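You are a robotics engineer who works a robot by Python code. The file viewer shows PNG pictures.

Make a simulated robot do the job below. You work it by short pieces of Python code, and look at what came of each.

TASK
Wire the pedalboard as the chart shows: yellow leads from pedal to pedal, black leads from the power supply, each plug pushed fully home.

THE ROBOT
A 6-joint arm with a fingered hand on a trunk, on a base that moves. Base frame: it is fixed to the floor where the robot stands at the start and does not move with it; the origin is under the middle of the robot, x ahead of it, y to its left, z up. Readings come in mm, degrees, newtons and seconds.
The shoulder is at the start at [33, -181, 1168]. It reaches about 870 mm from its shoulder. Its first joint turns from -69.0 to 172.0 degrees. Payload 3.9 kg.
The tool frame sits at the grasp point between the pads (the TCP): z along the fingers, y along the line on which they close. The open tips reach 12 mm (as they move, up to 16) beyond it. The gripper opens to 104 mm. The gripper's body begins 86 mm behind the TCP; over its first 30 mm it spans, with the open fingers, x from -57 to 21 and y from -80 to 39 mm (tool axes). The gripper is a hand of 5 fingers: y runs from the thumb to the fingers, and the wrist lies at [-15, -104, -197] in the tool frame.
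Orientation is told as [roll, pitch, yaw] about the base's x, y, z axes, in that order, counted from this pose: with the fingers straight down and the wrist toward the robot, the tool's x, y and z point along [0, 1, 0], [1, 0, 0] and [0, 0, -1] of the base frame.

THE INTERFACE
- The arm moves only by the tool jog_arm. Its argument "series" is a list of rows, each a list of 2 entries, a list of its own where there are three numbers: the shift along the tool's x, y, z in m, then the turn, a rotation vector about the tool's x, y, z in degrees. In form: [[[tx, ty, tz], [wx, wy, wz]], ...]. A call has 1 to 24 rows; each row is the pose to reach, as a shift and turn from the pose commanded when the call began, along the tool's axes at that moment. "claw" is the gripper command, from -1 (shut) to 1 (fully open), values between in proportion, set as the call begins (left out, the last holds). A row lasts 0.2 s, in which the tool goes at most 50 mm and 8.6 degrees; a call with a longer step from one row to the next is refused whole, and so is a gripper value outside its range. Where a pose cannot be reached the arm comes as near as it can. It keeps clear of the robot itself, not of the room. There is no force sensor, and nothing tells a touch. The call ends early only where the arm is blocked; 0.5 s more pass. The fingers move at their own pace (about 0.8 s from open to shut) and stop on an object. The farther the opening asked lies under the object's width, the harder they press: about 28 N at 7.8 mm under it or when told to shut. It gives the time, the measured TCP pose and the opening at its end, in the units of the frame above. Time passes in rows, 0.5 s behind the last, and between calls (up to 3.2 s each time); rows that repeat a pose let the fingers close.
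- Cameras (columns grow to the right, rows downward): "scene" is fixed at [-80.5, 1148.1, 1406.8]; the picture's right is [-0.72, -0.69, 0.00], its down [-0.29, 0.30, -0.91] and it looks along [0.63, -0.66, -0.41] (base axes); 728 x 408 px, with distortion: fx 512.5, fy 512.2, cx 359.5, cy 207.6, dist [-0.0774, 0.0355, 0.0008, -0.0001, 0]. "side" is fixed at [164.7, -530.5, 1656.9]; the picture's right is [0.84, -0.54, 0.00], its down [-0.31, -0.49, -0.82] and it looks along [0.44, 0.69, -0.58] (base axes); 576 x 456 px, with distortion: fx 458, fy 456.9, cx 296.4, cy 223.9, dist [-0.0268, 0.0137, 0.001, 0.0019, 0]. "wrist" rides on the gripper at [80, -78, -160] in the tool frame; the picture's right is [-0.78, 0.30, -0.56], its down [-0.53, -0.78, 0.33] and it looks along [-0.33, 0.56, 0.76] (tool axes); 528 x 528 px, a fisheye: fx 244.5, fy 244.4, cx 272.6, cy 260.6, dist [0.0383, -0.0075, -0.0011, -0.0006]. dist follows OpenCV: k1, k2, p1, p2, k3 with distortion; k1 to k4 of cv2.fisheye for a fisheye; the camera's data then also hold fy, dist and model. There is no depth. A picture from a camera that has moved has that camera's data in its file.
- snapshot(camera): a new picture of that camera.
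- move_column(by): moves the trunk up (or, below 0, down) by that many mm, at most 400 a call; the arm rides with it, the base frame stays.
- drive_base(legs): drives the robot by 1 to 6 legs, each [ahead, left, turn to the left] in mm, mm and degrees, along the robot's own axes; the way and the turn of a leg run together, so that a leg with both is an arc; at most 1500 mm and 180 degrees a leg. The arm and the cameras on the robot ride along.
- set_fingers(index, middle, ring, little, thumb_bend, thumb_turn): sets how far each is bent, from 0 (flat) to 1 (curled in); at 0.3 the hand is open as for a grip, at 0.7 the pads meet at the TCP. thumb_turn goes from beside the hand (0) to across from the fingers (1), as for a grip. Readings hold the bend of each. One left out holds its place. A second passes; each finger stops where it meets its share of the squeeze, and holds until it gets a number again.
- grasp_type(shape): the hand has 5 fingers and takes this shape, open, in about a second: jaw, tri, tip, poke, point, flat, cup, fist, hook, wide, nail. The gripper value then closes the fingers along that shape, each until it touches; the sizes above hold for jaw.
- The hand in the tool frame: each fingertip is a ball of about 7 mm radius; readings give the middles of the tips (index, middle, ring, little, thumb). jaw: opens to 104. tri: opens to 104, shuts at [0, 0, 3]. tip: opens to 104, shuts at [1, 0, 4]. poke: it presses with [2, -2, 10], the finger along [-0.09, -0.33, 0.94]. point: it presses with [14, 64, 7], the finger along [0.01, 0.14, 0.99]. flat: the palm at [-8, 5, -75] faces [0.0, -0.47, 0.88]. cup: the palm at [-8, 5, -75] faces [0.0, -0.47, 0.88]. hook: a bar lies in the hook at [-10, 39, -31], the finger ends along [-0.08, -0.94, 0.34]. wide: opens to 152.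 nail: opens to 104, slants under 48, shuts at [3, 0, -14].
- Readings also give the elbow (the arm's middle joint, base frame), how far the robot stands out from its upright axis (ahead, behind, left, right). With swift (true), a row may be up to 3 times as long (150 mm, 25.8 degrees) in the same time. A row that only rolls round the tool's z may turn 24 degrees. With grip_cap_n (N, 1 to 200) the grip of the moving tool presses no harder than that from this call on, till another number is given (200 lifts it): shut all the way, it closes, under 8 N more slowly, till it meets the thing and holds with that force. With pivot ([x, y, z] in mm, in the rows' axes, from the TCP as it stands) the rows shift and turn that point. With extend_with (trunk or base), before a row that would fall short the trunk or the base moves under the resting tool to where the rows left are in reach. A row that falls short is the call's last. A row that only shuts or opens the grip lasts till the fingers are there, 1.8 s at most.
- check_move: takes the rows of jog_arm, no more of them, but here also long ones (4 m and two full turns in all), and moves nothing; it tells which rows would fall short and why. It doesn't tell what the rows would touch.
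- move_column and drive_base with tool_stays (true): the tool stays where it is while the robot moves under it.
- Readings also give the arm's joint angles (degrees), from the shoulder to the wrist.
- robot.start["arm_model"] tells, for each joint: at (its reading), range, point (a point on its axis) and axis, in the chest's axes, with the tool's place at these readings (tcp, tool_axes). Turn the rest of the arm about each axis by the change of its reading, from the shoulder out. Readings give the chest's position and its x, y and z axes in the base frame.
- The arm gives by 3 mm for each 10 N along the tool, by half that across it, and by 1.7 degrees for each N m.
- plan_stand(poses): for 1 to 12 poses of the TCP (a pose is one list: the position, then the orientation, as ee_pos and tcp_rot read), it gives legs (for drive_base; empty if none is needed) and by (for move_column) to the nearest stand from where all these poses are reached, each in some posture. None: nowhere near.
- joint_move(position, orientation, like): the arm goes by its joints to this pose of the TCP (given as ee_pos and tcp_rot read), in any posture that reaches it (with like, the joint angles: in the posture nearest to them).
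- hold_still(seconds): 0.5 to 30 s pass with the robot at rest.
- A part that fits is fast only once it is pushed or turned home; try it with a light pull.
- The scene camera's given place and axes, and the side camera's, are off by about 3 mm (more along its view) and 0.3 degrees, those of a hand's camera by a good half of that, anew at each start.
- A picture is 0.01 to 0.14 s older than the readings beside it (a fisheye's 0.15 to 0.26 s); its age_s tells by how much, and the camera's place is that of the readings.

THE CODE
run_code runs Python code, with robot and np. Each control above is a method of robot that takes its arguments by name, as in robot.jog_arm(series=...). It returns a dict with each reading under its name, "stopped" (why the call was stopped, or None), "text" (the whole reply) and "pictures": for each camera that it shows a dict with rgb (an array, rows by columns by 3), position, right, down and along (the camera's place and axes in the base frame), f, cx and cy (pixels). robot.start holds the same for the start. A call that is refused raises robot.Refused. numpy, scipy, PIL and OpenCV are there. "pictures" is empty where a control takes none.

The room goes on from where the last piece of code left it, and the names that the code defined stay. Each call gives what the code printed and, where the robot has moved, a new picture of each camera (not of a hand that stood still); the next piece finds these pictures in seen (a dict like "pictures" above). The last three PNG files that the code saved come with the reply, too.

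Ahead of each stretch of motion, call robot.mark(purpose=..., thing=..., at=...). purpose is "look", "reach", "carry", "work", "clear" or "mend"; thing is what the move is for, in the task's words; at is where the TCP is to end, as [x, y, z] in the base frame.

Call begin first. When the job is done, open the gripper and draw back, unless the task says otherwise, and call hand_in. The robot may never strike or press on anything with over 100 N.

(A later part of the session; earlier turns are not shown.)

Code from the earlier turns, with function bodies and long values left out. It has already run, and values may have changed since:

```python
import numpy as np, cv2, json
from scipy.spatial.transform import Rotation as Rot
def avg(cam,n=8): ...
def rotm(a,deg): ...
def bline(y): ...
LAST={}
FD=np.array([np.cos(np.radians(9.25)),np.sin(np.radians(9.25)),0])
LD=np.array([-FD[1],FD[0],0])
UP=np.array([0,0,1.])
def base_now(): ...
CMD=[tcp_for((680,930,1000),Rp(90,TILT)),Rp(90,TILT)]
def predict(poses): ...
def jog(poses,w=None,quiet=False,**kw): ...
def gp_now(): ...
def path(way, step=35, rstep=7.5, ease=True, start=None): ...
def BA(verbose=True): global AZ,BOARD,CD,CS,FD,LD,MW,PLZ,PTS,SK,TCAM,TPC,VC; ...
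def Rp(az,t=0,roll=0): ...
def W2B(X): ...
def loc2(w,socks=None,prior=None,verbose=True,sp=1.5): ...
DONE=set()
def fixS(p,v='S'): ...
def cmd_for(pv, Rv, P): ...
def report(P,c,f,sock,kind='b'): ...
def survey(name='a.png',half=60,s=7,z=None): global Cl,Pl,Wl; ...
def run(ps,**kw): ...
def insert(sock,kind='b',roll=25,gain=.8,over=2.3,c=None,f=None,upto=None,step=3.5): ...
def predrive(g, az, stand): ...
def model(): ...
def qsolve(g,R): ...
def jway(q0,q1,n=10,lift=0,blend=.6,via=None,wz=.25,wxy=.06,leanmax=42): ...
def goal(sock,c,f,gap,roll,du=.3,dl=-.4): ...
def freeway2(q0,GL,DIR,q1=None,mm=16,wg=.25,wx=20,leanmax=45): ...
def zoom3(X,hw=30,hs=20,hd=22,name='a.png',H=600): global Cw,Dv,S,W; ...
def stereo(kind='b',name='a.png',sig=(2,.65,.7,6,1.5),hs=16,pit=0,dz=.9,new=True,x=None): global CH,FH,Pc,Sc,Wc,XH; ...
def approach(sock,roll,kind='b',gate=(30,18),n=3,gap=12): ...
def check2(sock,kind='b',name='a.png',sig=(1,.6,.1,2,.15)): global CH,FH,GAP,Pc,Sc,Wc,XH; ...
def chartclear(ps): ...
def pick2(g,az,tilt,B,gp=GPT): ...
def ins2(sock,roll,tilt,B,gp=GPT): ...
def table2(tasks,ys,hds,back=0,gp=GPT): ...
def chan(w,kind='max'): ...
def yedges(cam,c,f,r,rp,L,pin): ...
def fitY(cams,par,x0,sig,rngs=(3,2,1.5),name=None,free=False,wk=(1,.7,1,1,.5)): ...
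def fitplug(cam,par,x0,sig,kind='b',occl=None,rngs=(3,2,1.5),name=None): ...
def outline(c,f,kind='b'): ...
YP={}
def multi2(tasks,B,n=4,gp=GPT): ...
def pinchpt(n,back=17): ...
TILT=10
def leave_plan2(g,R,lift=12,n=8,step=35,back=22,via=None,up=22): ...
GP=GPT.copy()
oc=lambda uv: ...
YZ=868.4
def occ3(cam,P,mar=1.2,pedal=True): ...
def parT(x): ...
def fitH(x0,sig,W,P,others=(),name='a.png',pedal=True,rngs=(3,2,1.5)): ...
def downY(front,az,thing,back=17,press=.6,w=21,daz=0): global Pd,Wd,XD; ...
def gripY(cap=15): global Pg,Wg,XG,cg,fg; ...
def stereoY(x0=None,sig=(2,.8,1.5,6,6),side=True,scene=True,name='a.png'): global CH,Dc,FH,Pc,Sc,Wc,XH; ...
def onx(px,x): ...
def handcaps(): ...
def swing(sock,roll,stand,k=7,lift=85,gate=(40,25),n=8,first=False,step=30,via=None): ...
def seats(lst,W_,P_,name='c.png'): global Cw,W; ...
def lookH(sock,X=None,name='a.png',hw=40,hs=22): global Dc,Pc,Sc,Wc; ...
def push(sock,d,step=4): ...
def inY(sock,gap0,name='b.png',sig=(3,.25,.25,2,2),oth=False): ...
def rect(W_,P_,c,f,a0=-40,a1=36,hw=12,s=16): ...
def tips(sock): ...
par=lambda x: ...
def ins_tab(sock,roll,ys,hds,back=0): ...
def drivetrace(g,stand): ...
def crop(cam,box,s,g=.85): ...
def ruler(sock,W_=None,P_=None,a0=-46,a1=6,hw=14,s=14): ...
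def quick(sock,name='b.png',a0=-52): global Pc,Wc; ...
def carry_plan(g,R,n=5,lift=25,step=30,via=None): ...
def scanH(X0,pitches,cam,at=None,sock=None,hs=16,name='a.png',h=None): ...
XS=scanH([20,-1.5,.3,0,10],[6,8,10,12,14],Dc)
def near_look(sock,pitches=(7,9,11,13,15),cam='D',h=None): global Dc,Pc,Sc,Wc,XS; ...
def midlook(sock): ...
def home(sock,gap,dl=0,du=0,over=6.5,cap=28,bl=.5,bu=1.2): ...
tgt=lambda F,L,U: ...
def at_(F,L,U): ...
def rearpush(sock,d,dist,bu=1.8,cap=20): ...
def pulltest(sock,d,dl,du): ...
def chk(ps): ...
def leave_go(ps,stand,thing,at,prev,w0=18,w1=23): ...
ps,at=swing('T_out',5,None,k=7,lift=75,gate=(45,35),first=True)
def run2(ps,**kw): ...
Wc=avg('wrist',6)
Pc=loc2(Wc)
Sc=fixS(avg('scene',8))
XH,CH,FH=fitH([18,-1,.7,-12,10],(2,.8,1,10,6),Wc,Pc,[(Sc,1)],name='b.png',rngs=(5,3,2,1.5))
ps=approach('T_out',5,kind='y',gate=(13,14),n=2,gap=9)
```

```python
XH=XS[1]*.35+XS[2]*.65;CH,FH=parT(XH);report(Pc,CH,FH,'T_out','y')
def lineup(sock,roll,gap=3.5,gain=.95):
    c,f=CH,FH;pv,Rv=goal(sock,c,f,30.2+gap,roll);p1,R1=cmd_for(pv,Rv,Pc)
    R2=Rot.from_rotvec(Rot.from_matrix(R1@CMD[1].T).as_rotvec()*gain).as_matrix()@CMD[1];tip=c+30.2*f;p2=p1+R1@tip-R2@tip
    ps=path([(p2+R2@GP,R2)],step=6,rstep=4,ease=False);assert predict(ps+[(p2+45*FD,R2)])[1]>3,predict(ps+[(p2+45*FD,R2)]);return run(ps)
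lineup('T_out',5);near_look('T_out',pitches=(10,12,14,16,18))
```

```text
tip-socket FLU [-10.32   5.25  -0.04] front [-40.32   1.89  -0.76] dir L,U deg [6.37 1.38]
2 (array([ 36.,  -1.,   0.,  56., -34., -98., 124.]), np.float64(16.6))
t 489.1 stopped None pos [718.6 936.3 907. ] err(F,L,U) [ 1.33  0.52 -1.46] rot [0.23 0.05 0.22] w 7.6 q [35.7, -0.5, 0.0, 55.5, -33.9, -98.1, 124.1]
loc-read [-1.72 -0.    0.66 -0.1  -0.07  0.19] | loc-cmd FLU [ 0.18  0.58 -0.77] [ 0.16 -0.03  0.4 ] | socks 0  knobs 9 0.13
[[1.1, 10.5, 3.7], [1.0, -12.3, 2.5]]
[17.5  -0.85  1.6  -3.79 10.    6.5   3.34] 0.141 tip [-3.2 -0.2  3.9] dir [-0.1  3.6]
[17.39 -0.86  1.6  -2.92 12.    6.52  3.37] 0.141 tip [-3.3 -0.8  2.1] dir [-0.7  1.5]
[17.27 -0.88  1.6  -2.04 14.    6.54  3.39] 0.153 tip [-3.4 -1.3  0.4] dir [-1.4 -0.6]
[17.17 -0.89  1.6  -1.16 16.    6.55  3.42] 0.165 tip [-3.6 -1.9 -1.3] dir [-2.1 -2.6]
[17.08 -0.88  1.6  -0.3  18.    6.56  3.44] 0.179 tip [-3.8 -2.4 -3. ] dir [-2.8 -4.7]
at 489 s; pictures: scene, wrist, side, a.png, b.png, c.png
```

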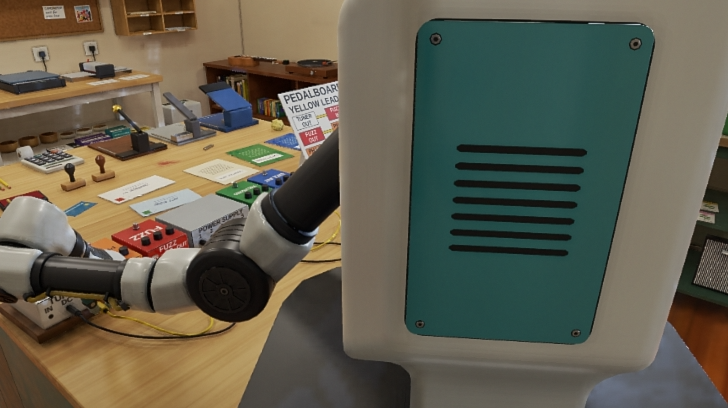

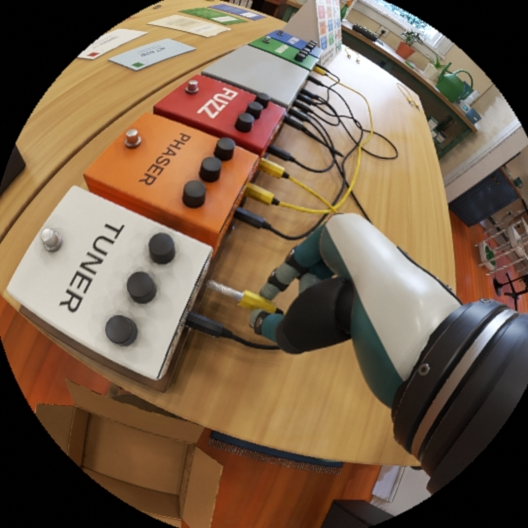

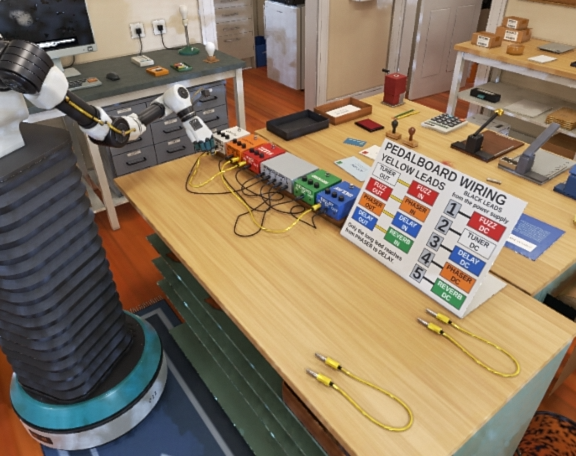

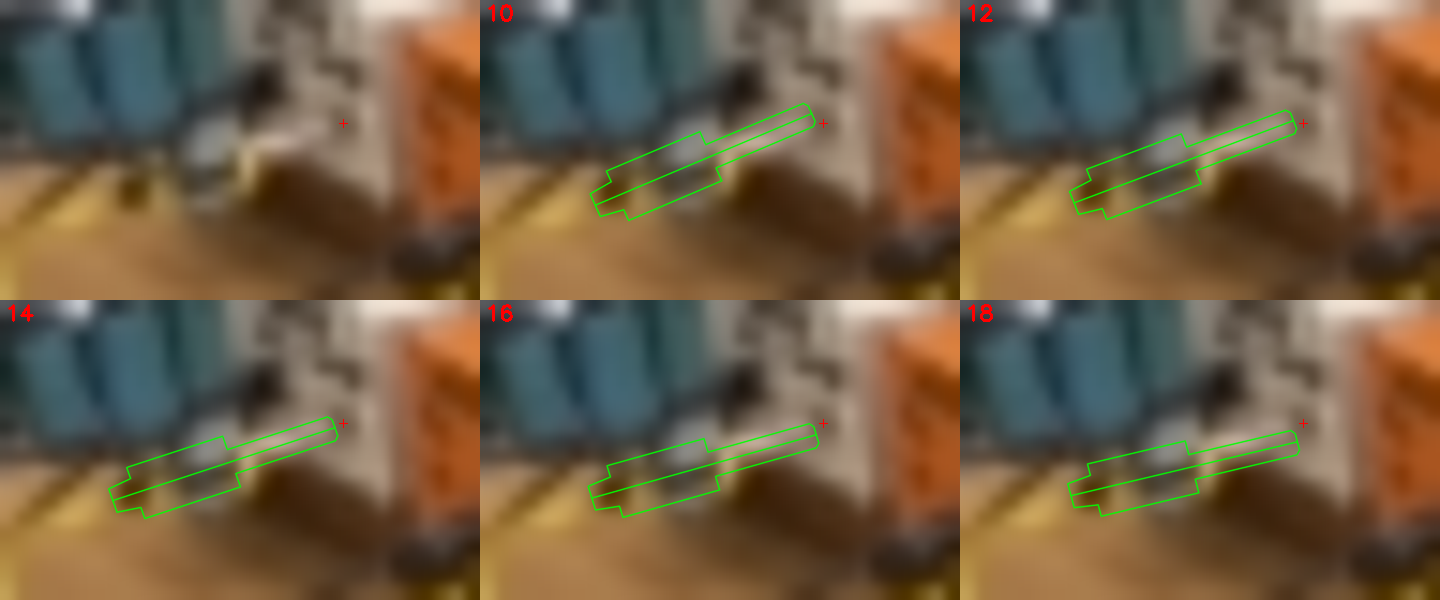

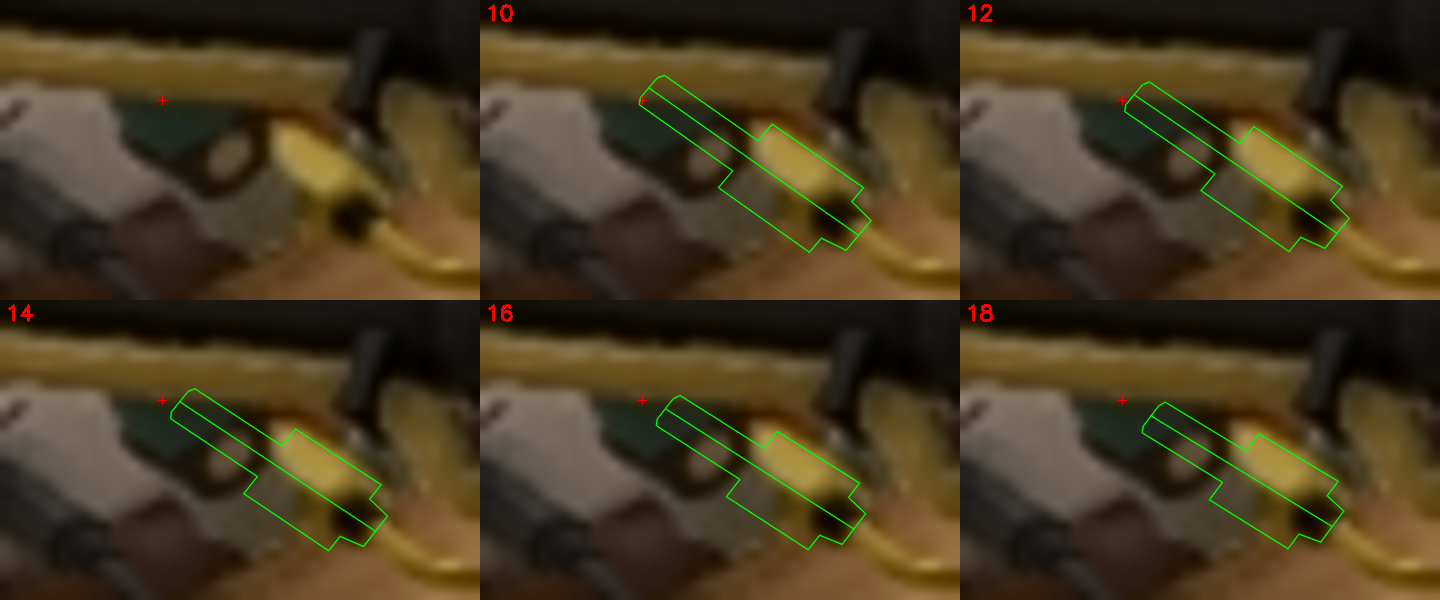

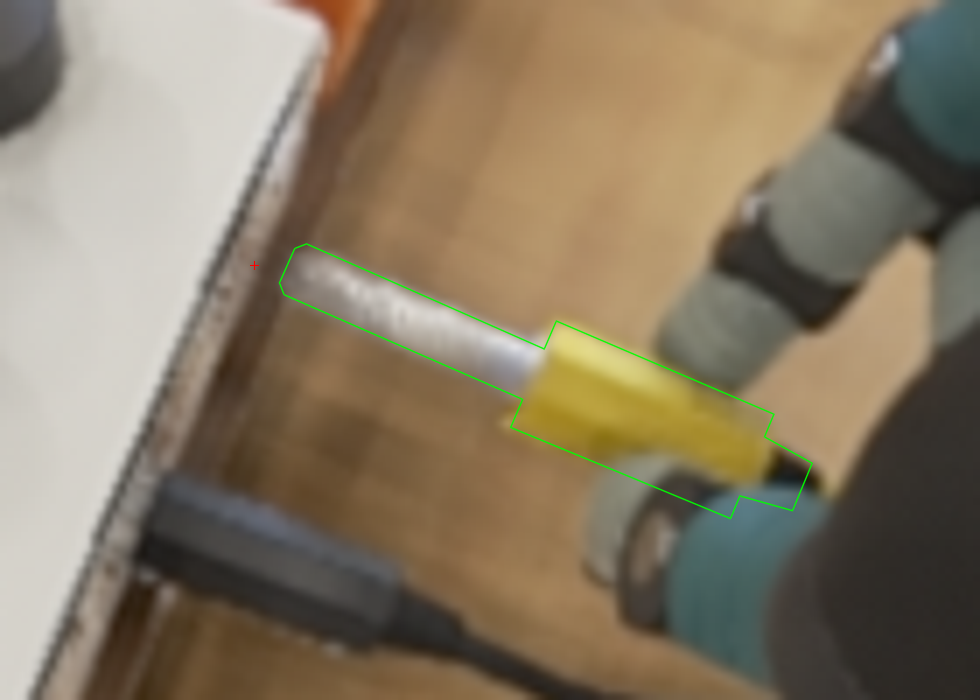

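```python
XH=XS[1]*.35+XS[2]*.65;CH,FH=parT(XH);report(Pc,CH,FH,'T_out','y')
r=insert('T_out',kind='y',roll=5,gain=.9,upto=21,step=4)
x=midlook('T_out')
```

```text
tip-socket FLU [-3.34 -1.12  1.03] front [-33.54  -0.49   0.95] dir L,U deg [-1.2   0.17]
4 (array([ 38.,   0.,   0.,  52., -34., -96., 124.]), np.float64(17.0))
t 490.3 stopped None pos [729.8 939.6 907.4] err(F,L,U) [ 0.35  1.88 -0.72] rot [-0.06 -0.02 -0.15] w 7.6 q [38.3, 0.0, 0.0, 50.9, -33.9, -96.1, 124.2]
loc-read [-0.75 -0.45  0.5  -0.09 -0.09  0.02] | loc-cmd FLU [0.06 0.86 0.24] [-0.13 -0.08 -0.1 ] | socks 0  knobs 8 0.13
tip-socket FLU [ 9.08 -0.3   1.56] front [-21.12   0.03   1.55] dir L,U deg [-0.62  0.02]
gap,dl,du,aL,aU [21.26 -0.43  0.12 -0.84 -1.93] 0.13 | pinch d 17.4 axis-pinch (L,U) [ 0.92 -1.64]
i [ 1.1 10.5  3.7] [-39.07 -11.26   2.51]
t [  0.2 -12.6   3.6] [-38.8   11.79   4.31]
chest [  66.9  858.4 1347. ]
at 490 s; pictures: scene, wrist, side, a.png, b.png
```

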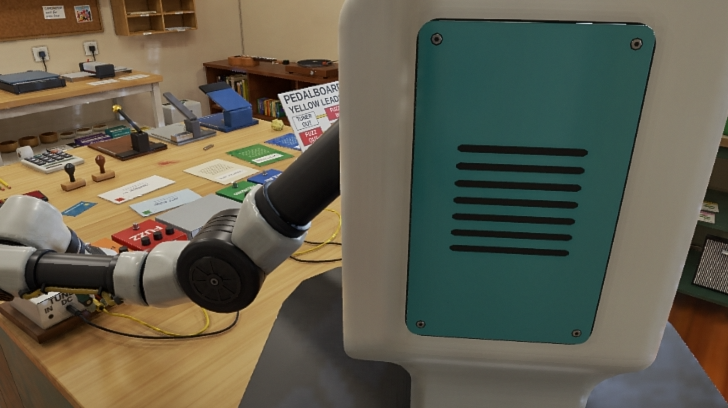

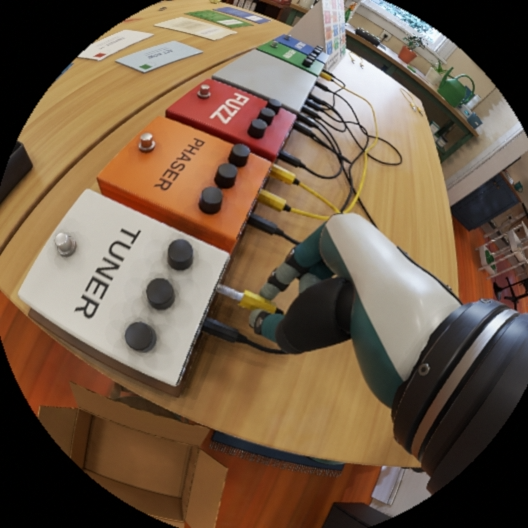

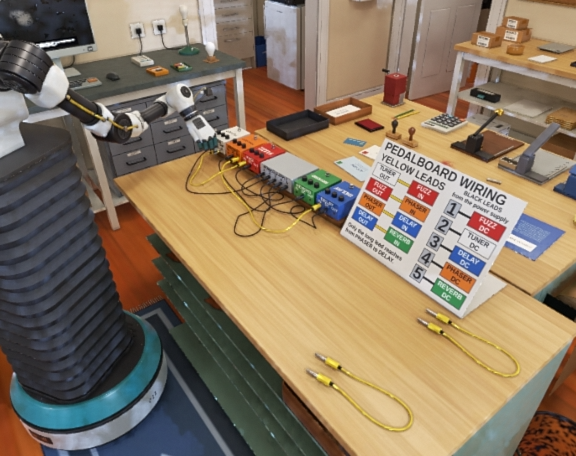

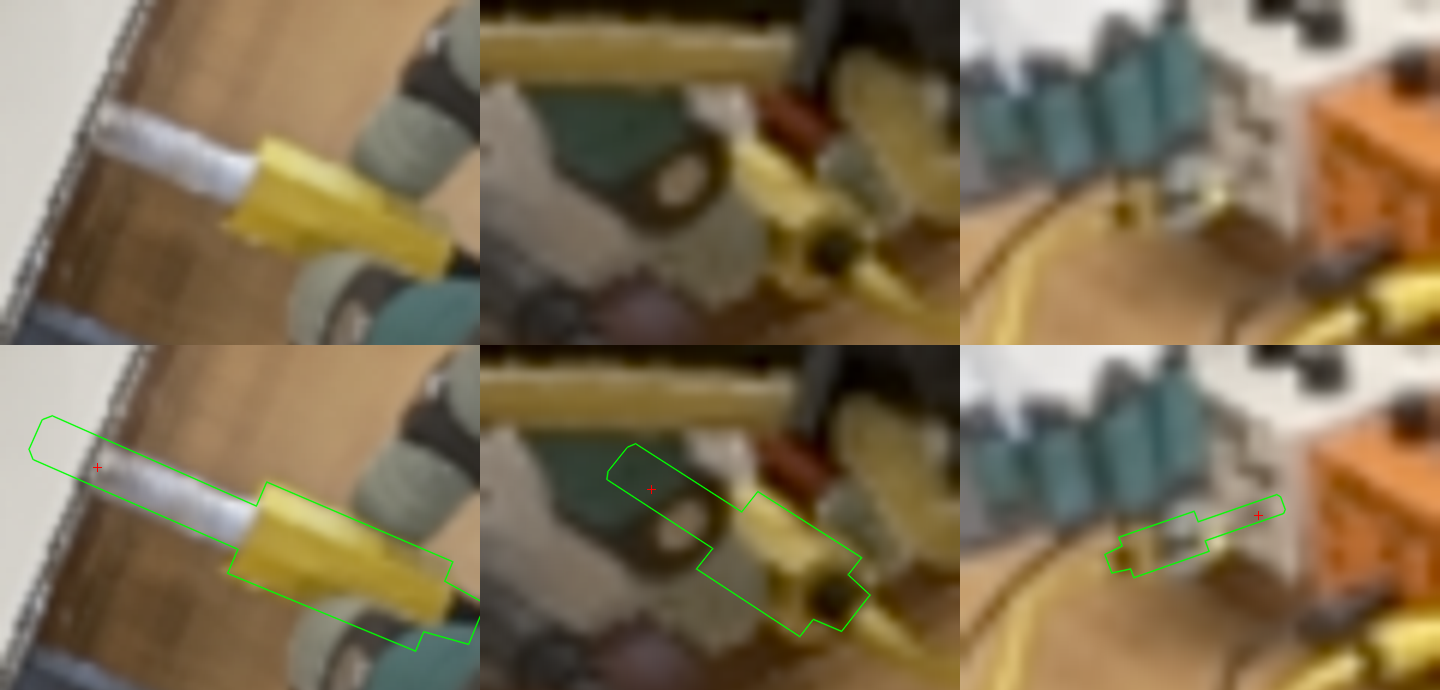

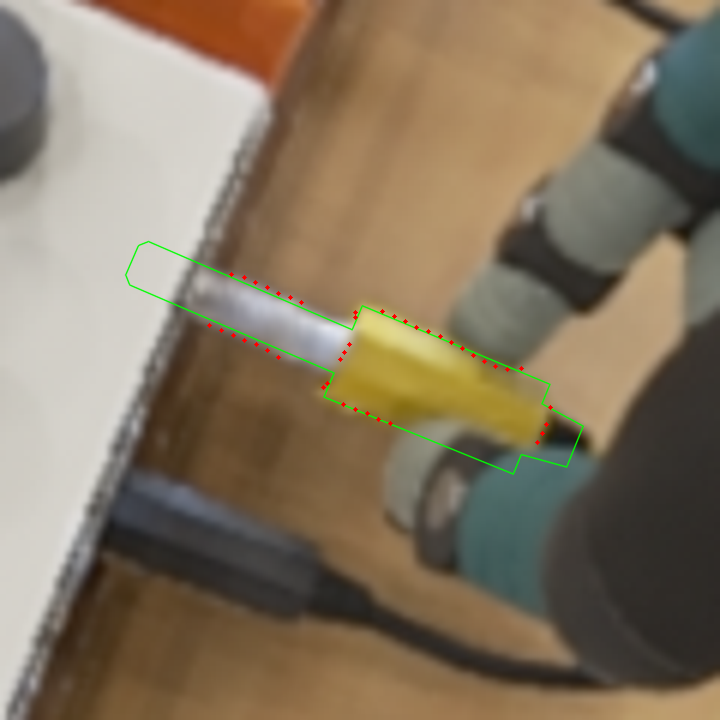

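```python
def tipmean(sock):
    t=np.array(LAST['fingertips'])[[0,4]].mean(0);return W2B(Pc[0]+Pc[1]@t)-W2B(SK[sock])
def slide_and_back(sock,gap,dl,du,to=7.5,w=18):
    tm=tipmean(sock);p0=CMD[0].copy();R=CMD[1];d=gap-to;o=dl*LD+du*UP
    ps=[(p0+o*min(1,s*1.6)+FD*d*s,R) for s in (.33,.67,1)]
    robot.mark(purpose='work',thing='push plug home in '+sock,at=[float(v) for v in ps[-1][0]]);jog(ps);print(np.array(LAST['fingertips'])[[0,4]].tolist())
    p1=CMD[0].copy();p2=p0+(-(to+34.5)-tm[0])*FD+(0-tm[1])*LD+(-1.0-tm[2])*UP
    jog([(p1,R)]*2+[(p1+(p2-p1)*s,R) for s in (.3,.7,1)],w=w);quick(sock)
slide_and_back('T_out',21.3,0,-1.3)
x,c,f=inY('T_out',7.5,name='a.png',sig=(3,.3,.3,2,2));print('relief',W2B(c-31*f)-W2B(SK['T_out']),'tips',tipmean('T_out'))
```

```text
t 491.3 stopped None pos [740.  939.1 906.2] err(F,L,U) [-3.46 -0.26 -0.62] rot [-0.28  0.15 -0.13] w 6.3 q [41.4, 0.5, 0.0, 45.1, -33.3, -94.0, 125.3]
[[6.0, 11.0, 5.5], [-0.1, -12.4, 2.8]]
t 493.5 stopped None pos [726.  937.8 902.8] err(F,L,U) [-0.63  0.98 -0.91] rot [-0.06 -0.02 -0.05] w 17.5 q [37.5, -0.3, 0.0, 51.4, -34.1, -95.9, 124.4]
loc-read [ 0.36  0.2   0.2  -0.09 -0.1  -0.07] | loc-cmd FLU [ 0.38  0.87 -0.01] [-0.14 -0.13 -0.09] | socks 0  knobs 8 0.12
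i [ 0.2 17.6  3.8] [-43.02 -18.51  -3.02]
t [  0.1 -16.9   3.4] [-41.47  15.81   0.17]
chest [  66.3  857.5 1347. ]
gap,dl,du,aL,aU [ 7.5  -0.2   0.06 -0.38  0.41] 0.13 | pinch d 33.8 axis-pinch (L,U) [1.1  1.36]
relief [-38.5    0.05  -0.21] tips [-42.25  -1.35  -1.43]
at 494 s; pictures: scene, wrist, side, b.png, a.png
```

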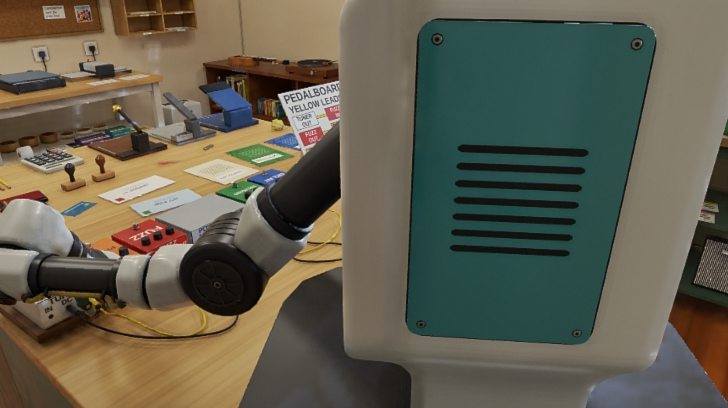

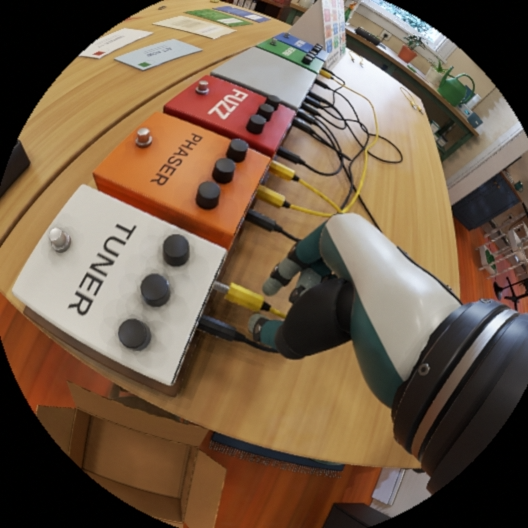

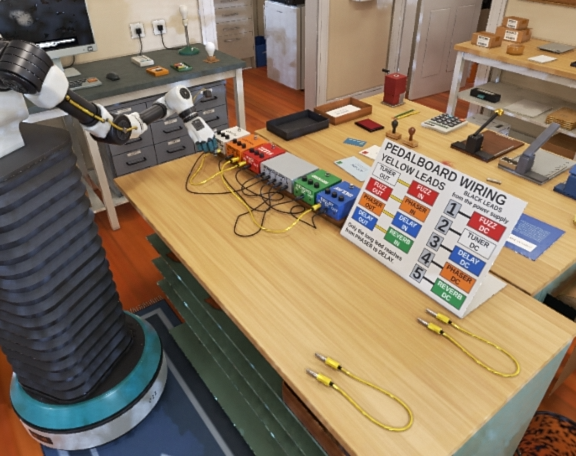

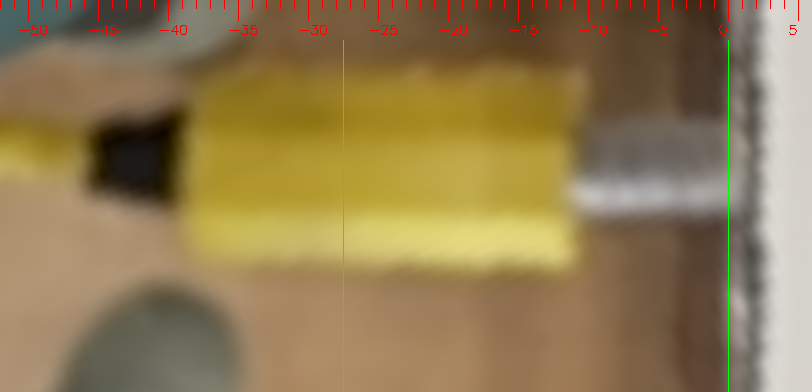

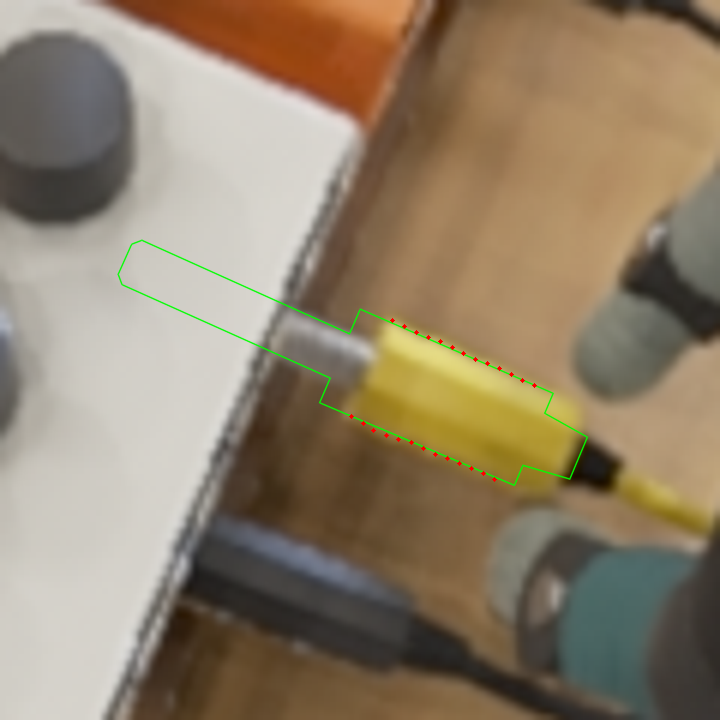

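```python
def rearpush(sock,gap,cap=20,lag=7.3,du=-1.1):
    tm=tipmean(sock);R=CMD[1];F0=-(gap+34);p0=CMD[0]+(F0-tm[0])*FD+(0-tm[1])*LD+(du-tm[2])*UP;dist=-32.6-F0+lag
    rel=[(.25,.2,.3),(.5,.6,.7),(.72,1.0,1.2),(.9,1.2,2.2),(1,2.0,1.4),(1,.9,2.2)]
    ps=[(p0+FD*dist*s+LD*l+UP*u,R) for s,l,u in rel];pr=predict(ps+[(ps[-1][0]+6*FD,R)]);assert pr[1]>3,pr
    robot.mark(purpose='work',thing='push plug home in '+sock,at=[float(v) for v in ps[-1][0]])
    if np.linalg.norm(p0-CMD[0])>2.5 and F0<tm[0]: jog([(p0,R)],quiet=True)
    jog([(p0,R)]*4+ps,w=0,grip_cap_n=cap);quick(sock)
rearpush('T_out',11.2)
```

```text
t 496.6 stopped None pos [736.1 940.7 903.5] err(F,L,U) [-7.14 -0.04 -2.73] rot [-0.33  0.65 -0.29] w 0.0 q [41.3, 0.3, 0.0, 44.6, -33.3, -94.0, 125.6]
loc-read [ 0.59  0.04 -0.74 -0.05 -0.05 -0.06] | loc-cmd FLU [-6.39 -0.54 -2.83] [-0.36  0.54 -0.34] | socks 0  knobs 8 0.14
i [0.1 6.5 4.7] [-32.26  -6.57  -3.3 ]
t [-1.8 -9.4  2.3] [-33.75   9.23  -0.11]
chest [  64.   857.6 1348. ]
at 497 s; pictures: scene, wrist, side, b.png
```

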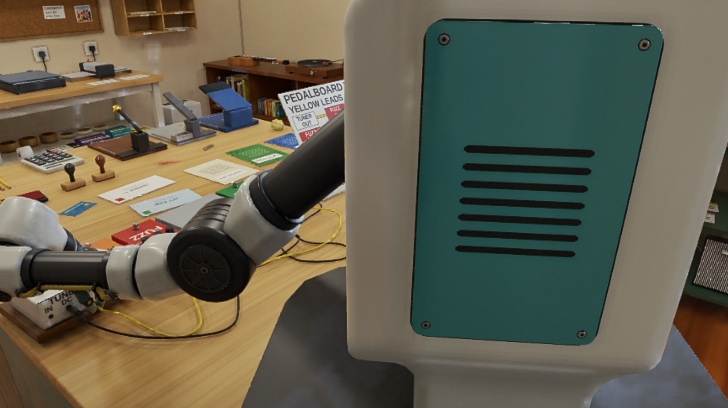

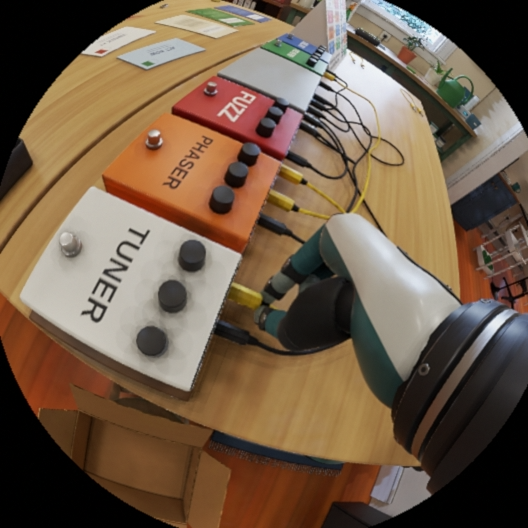

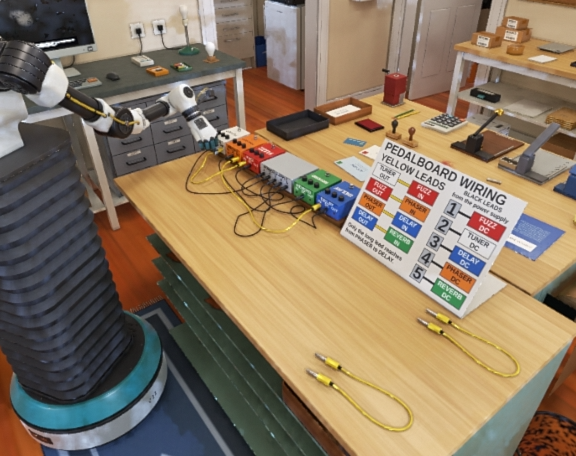

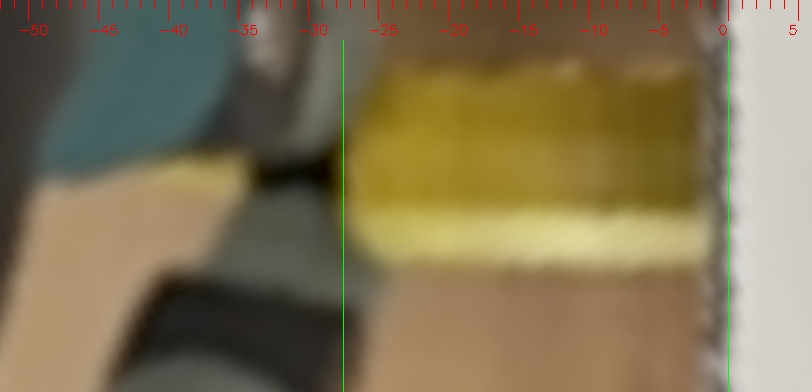

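```python
pulltest('T_out',9.6,-.8,-2.2)
gL=pinchpt('1a',18.5);az=YP['1a'][2]
print(base_now())
table2([(gL,az,10),('F_out',5,12)],np.arange(100,301,50),[20,25,30,35,37])
table2([('F_out',5,12),('P_in',-3,12)],np.arange(750,1001,50),[20,25,30,35,37])
```

```text
t 497.3 stopped None pos [735.1 940.9 903.8] err(F,L,U) [ 1.51  1.12 -0.23] rot [-0.16 -0.03 -0.25] w 0.0 q [39.4, 0.1, 0.0, 48.2, -33.7, -94.8, 125.1]
loc-read [ 0.8  -0.19 -0.3  -0.02 -0.03  0.01] | loc-cmd FLU [ 2.35 -0.09 -0.47] [-0.09 -0.03 -0.23] | socks 0  knobs 8 0.15
i [0.1 6.5 4.7] [-33.05  -6.89  -3.15]
t [-0.8 -9.3  1.9] [-33.73   8.7    0.68]
chest [  67.9  857.4 1347.1]
[ 84.7 878.2  37.2]
[(array([810.86, -99.68, 868.4 ]), np.float64(106.45141676010896), 10), ('F_out', 5, 12)]
      20 25 30 35 37 |  20 25 30 35 37
 100  39 37 32 21 14 |   .  .  .  .  .
 150  35 32 26 12  2 |   .  .  .  .  .
 200  30 28 22  8  . |   .  .  .  .  .
 250  23 23 20  9  6 |   .  .  .  .  .
 300   . 12 14 14 11 |   .  .  .  .  .
[('F_out', 5, 12), ('P_in', -3, 12)]
      20 25 30 35 37 |  20 25 30 35 37
 750  10 15 14 11  9 |   .  .  .  .  .
 800  15 17 14 10  9 |   .  .  . 11 12
 850  20 17 13 10  9 |   .  4 11 12 11
 900  21 17 14 12 11 |   6 11 15 11 10
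 950  21 18 16 15 15 |  11 16 15 11  9
1000  23 21 19 20 21 |  16 18 14 11  9
at 497 s; pictures: scene, wrist, side, b.png
```

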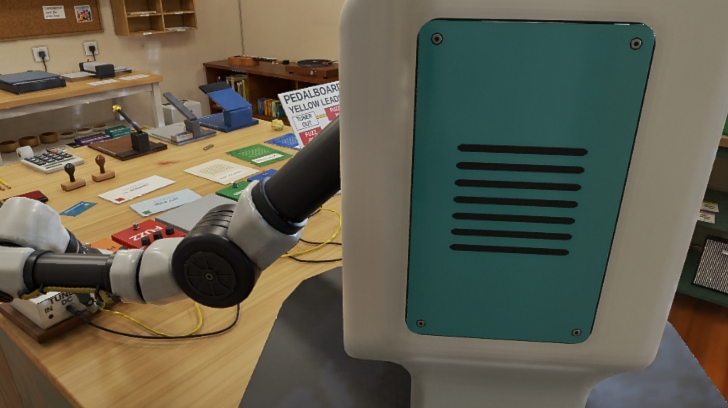

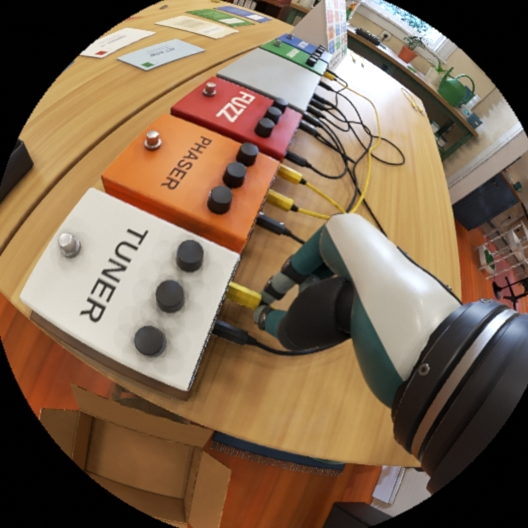

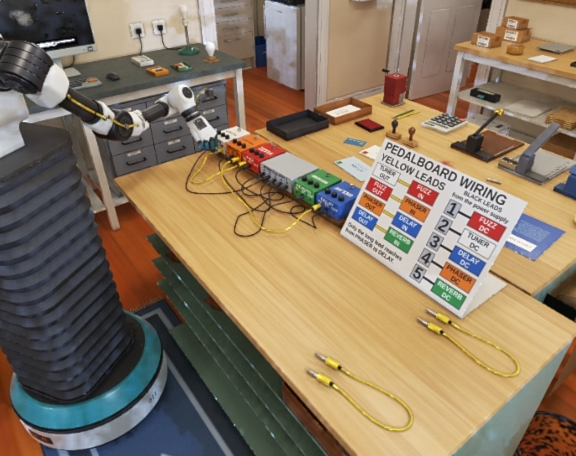

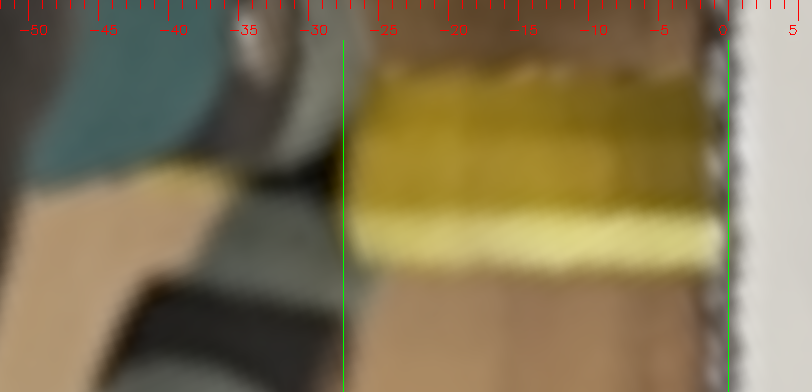

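```python
DONE.add('T_out')
stand=(bline(190),190,25.)
gv,azv=predrive(np.array([705,-85,938]),az-8,stand);print(gv,azv)
ps=leave_plan2(gv,Rp(azv,TILT),lift=25,n=5);chk(ps);print(drivetrace(gv,stand))
b=base_now();tr=[]
for s in np.linspace(0,1,12):
    Rz=rotm(UP,(stand[2]-b[2])*s);tr.append((np.r_[b[:2]*(1-s)+np.array(stand[:2])*s,0]+Rz@(ps[-1][0]-np.r_[b[:2],0]),Rz@ps[-1][1]))
print(chartclear(tr))
```

```text
[668.72 723.12 938.  ] 110.65141676010896
   [752. 882. 941.] FLU [-27. 255.  39.] az 21 lean 28 xz 0.42
   [753. 841. 951.] FLU [-33. 214.  49.] az 46 lean 33 xz 0.53
   [721. 806. 948.] FLU [-70. 184.  47.] az 73 lean 29 xz 0.48
   [676. 773. 936.] FLU [-120.  159.   34.] az 96 lean 20 xz 0.34
   [669. 723. 938.] FLU [-135.  111.   36.] az 111 lean 10 xz 0.17
22 (array([-51.,  90.,   0., 109.,  31., -12.,  77.]), np.float64(-99.0)) -99.0
would fall short: row 21, 22 (row 21: the arm can't take that pose from this posture; short by 15.0 mm and 5.0 degrees; no clear posture reaches the last pose from here; it does with the base 0.0 mm ahead and 100.0 to the left; it does with the tool turned by [-5.0, 14.0, 3.0] degrees about the base
[[-135.0, 111.0, 36.0], [-152.0, -51.0, 36.0], [-170.0, -212.0, 36.0], [-189.0, -373.0, 36.0], [-209.0, -533.0, 36.0], [-230.0, -692.0, 36.0]]
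[999, 999, 999, 999, 299, 148, 145, 148, 151, 153, 157, 160]
at 497 s; pictures: scene, wrist, side
```

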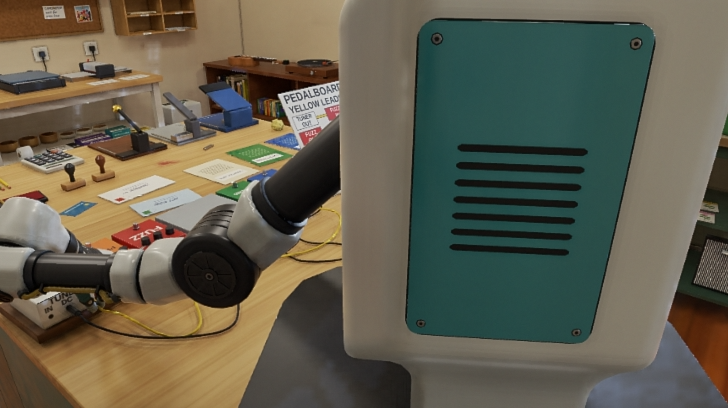

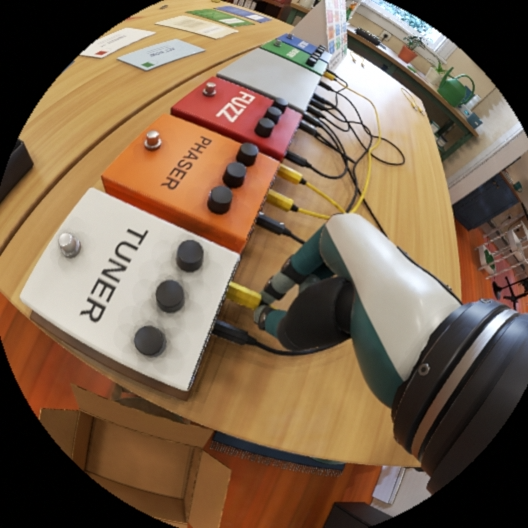

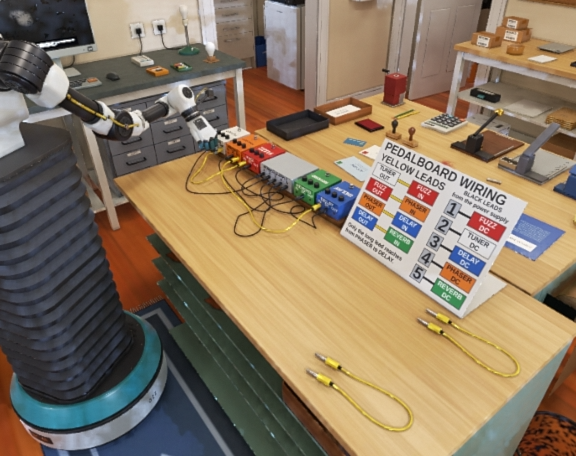

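```python
stand=(bline(130),130,24.)
gv,azv=predrive(np.array([715,-45,945]),80,stand);print(gv,azv)
ps=leave_plan2(gv,Rp(azv,TILT),lift=20,n=4,via=(660,850,945));chk(ps);print(drivetrace(gv,stand))
def drivechart(p,R,stand):
    b=base_now();tr=[]
    for s in np.linspace(0,1,12):
        Rz=rotm(UP,(stand[2]-b[2])*s);tr.append((np.r_[b[:2]*(1-s)+np.array(stand[:2])*s,0]+Rz@(p-np.r_[b[:2],0]),Rz@R))
    return min(chartclear(tr))
print(drivechart(*ps[-1],stand));multi2([(gL,az,10),((715,-45,945),80,10),((770,-75,930),95,10)],np.array([[*stand,170]]),n=1)
```

```text
[653.1  831.77 945.  ] 93.2
   [728. 898. 950.] FLU [-49. 274.  48.] az 21 lean 19 xz 0.29
   [726. 868. 960.] FLU [-55. 245.  58.] az 43 lean 20 xz 0.33
   [700. 846. 957.] FLU [-85. 227.  55.] az 68 lean 16 xz 0.28
   [653. 832. 945.] FLU [-133.  221.   43.] az 93 lean 10 xz 0.17
19 (array([ -8.,  33.,   0., 116.,  12., -72.,  52.]), np.float64(10.5)) 27.91290730592749
every row is in reach
[[-133.0, 221.0, 43.0], [-147.0, 45.0, 43.0], [-162.0, -130.0, 43.0], [-178.0, -306.0, 43.0], [-195.0, -480.0, 43.0], [-213.0, -654.0, 43.0]]
146
[172. 130.  24. 170.] [35. 21. 31.] [[10, 38, 0, 78, 48, -52, 0], [-9, 33, 0, 116, 11, -71, 53], [-2, 42, 0, 102, 32, -58, 33]]
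at 497 s; pictures: scene, wrist, side
```

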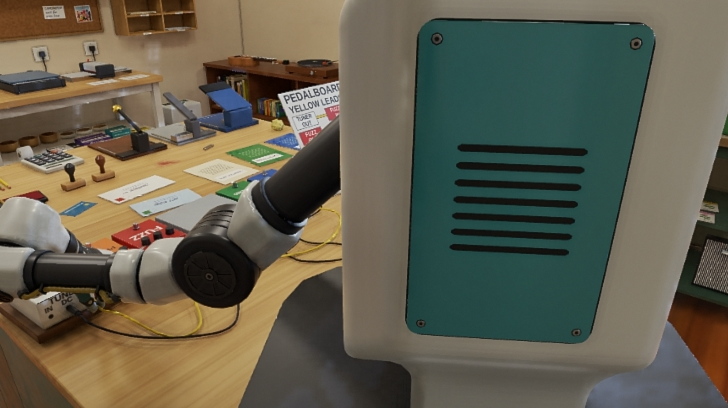

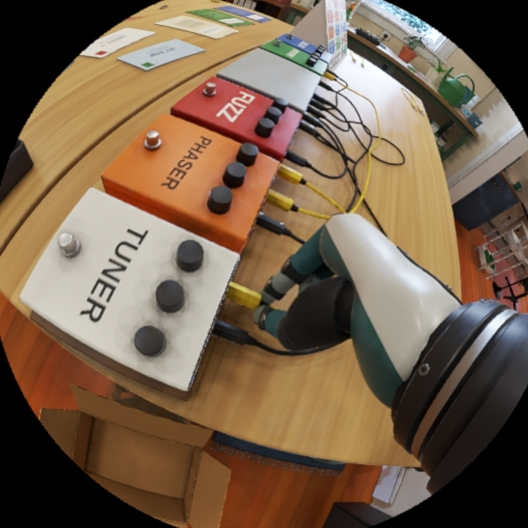

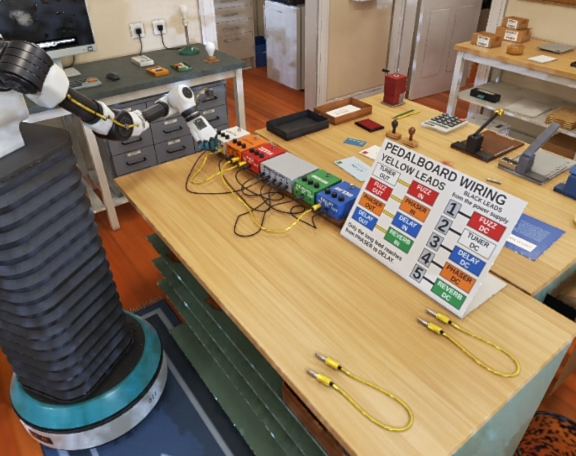

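```python
leave_go(ps,stand,'first plug of the next short yellow lead',gL+UP*40-Rp(az,TILT)@GP,'plug in T_out',w1=18)
def to_hover(g,az,h=40,n=3,w=23):
    R=Rp(az,TILT);gg=np.array(g)+UP*h;q1,s1=qsolve(gg,R);way=jway(model()[0],q1,n,lift=5);way[-1]=(gg,R);ps=path(way,step=30,rstep=8.3);print(predict(ps),'chart',min(chartclear(ps)))
    assert predict(ps)[1]>3 and min(chartclear(ps))>20;run(ps,w=w)
to_hover(gL,az);im=survey(z=YZ);print(gp_now(),LAST['fingertips'])
```

```text
19 (array([ -8.,  33.,   0., 116.,  12., -72.,  52.]), np.float64(10.5))
t 502.2 stopped None pos [652.3 831.4 949.3] err(F,L,U) [-0.67  1.44  0.53] rot [-0.2  -0.01  0.2 ] w 19.7 q [-7.0, 32.1, 0.0, 116.1, 11.2, -73.6, 51.5]
{'time': 508.2, 'stopped': None, 'ee_pos': [709.0, -48.5, 950.1], 'tcp_rot': [10.0, 0.1, -10.4], 'width': 19.7, 'joint angles': [-7.0, 32.2, 0.0, 116.2, 11.4, -73.5, 51.6], 'robot x, y, heading': [168.7, 134.8, 23.6]}
cmd-read [ 0.49  1.29 -0.44]
(array([ 11.,  41.,   0.,  83.,  47., -58.,   4.]), np.float64(30.5)) chart 55
6 (array([ 11.,  41.,   0.,  83.,  47., -58.,   4.]), np.float64(30.5))
t 509.9 stopped None pos [ 812.1 -100.8  910.9] err(F,L,U) [ 0.84  0.36 -1.27] rot [0.16 0.15 0.25] w 24.1 q [11.1, 40.7, 0.0, 82.6, 47.9, -58.0, 3.7]
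loc-read [0. 0. 0. 0. 0. 0.] | loc-cmd FLU [ 1.53  0.61 -0.87] [0.21 0.15 0.2 ] | socks 0  knobs 0 
[810.86 -99.68 908.4 ] [[0.4, 18.9, 3.6], [-9.8, -3.5, -47.6], [-24.9, -7.5, -55.1], [-35.8, -8.1, -62.1], [0.5, -18.5, 3.0]]
at 510 s; pictures: scene, wrist, side, a.png
```

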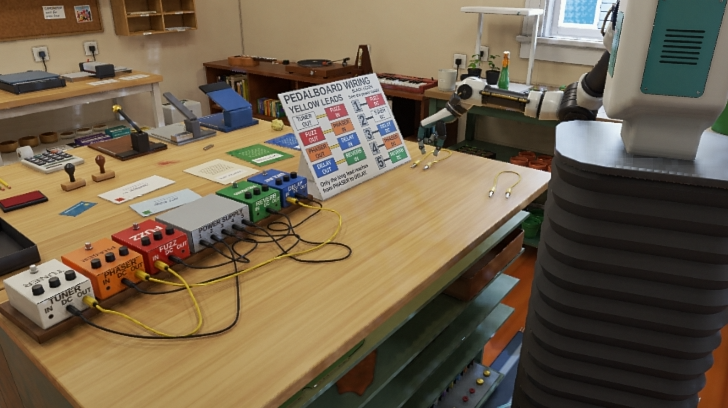

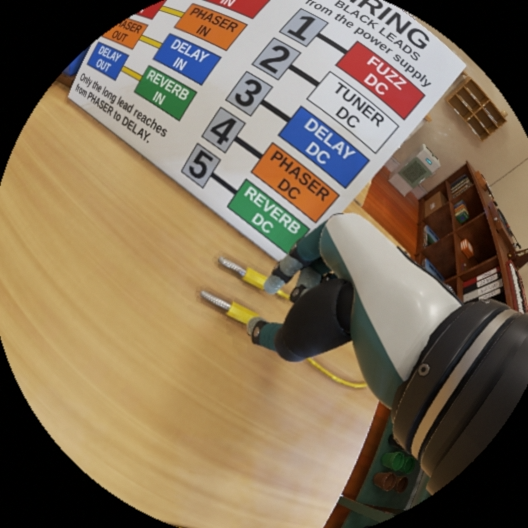

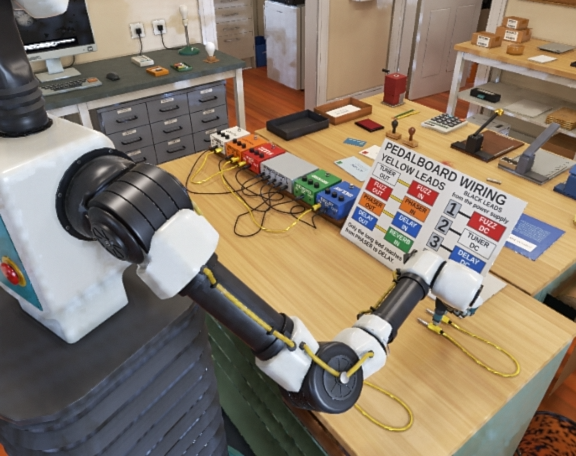

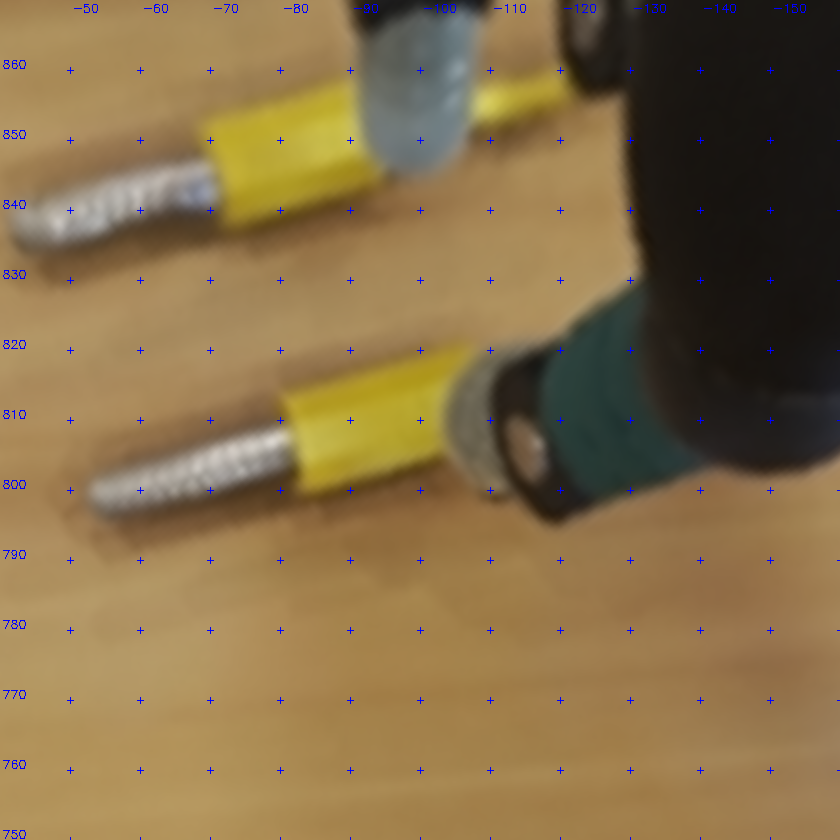

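```python
downY((806.3,-82),105.5,'first plug of the next short yellow lead',back=18.5,press=.8,w=23)
assert abs(XD[1])<3 and 15<XD[0]<22.5
gripY(15)
print(base_now())
ps=carry_plan((575,25,950),Rp(72,8,16),n=5,lift=12,via=(740,30,920));chk(ps)
```

```text
on table [806.37 -81.88 105.61] 0.09
5 (array([ 12.,  37.,   0.,  77.,  45., -54.,   1.]), np.float64(36.2))
t 511.1 stopped None pos [ 811.  -101.7  871.9] err(F,L,U) [ 0.18  0.31 -0.93] rot [0.24 0.06 0.29] w 24.2 q [11.6, 37.2, 0.0, 76.7, 46.1, -53.7, 0.1]
loc-read [0. 0. 0. 0. 0. 0.] | loc-cmd FLU [ 0.36  0.39 -0.48] [0.24 0.04 0.31] | socks 0  knobs 0 
d,y,h,yaw,pitch [19.49 -1.35  0.2   0.03 10.    6.5   3.43] 0.1
[[0.4, 18.9, 3.6], [-9.8, -3.5, -47.6], [-24.9, -7.5, -55.1], [-35.8, -8.1, -62.1], [0.5, -18.5, 3.0]] [810.72 -99.97 868.59]
t 512.6 stopped None pos [ 810.8 -101.3  872. ] err(F,L,U) [ 0.04  0.74 -0.83] rot [0.24 0.06 0.29] w 9.1 q [11.6, 37.2, 0.0, 76.7, 46.0, -53.7, 0.2]
[[0.0, 12.4, 4.5], [-0.8, -10.4, 3.0]]
loc-read [0. 0. 0. 0. 0. 0.] | loc-cmd FLU [ 0.21  0.81 -0.39] [0.23 0.05 0.3 ] | socks 0  knobs 0 
d,y,h,yaw,pitch [ 20.97   0.24   0.2  -12.67  10.     6.54   3.14] 0.14
[168.7 135.1  23.6]
[  -8.11    6.37    0.    131.2    -3.72 -102.99   45.88] 12.010112137389314
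   [781. -49. 909.] FLU [-149. -669.    7.] az 105 lean 8 xz 0.14
   [743. -12. 925.] FLU [-180. -626.   23.] az 102 lean 8 xz 0.12
   [696.  12. 937.] FLU [-223. -594.   35.] az 95 lean 10 xz 0.12
   [639.  25. 944.] FLU [-277. -573.   42.] az 84 lean 13 xz 0.13
   [575.  25. 950.] FLU [-340. -563.   48.] az 70 lean 18 xz 0.13
14 (array([  -8.,    6.,    0.,  131.,   -4., -103.,   46.]), np.float64(12.0)) chart 40
every row is in reach
at 513 s; pictures: scene, wrist, side, b.png, a.png
```

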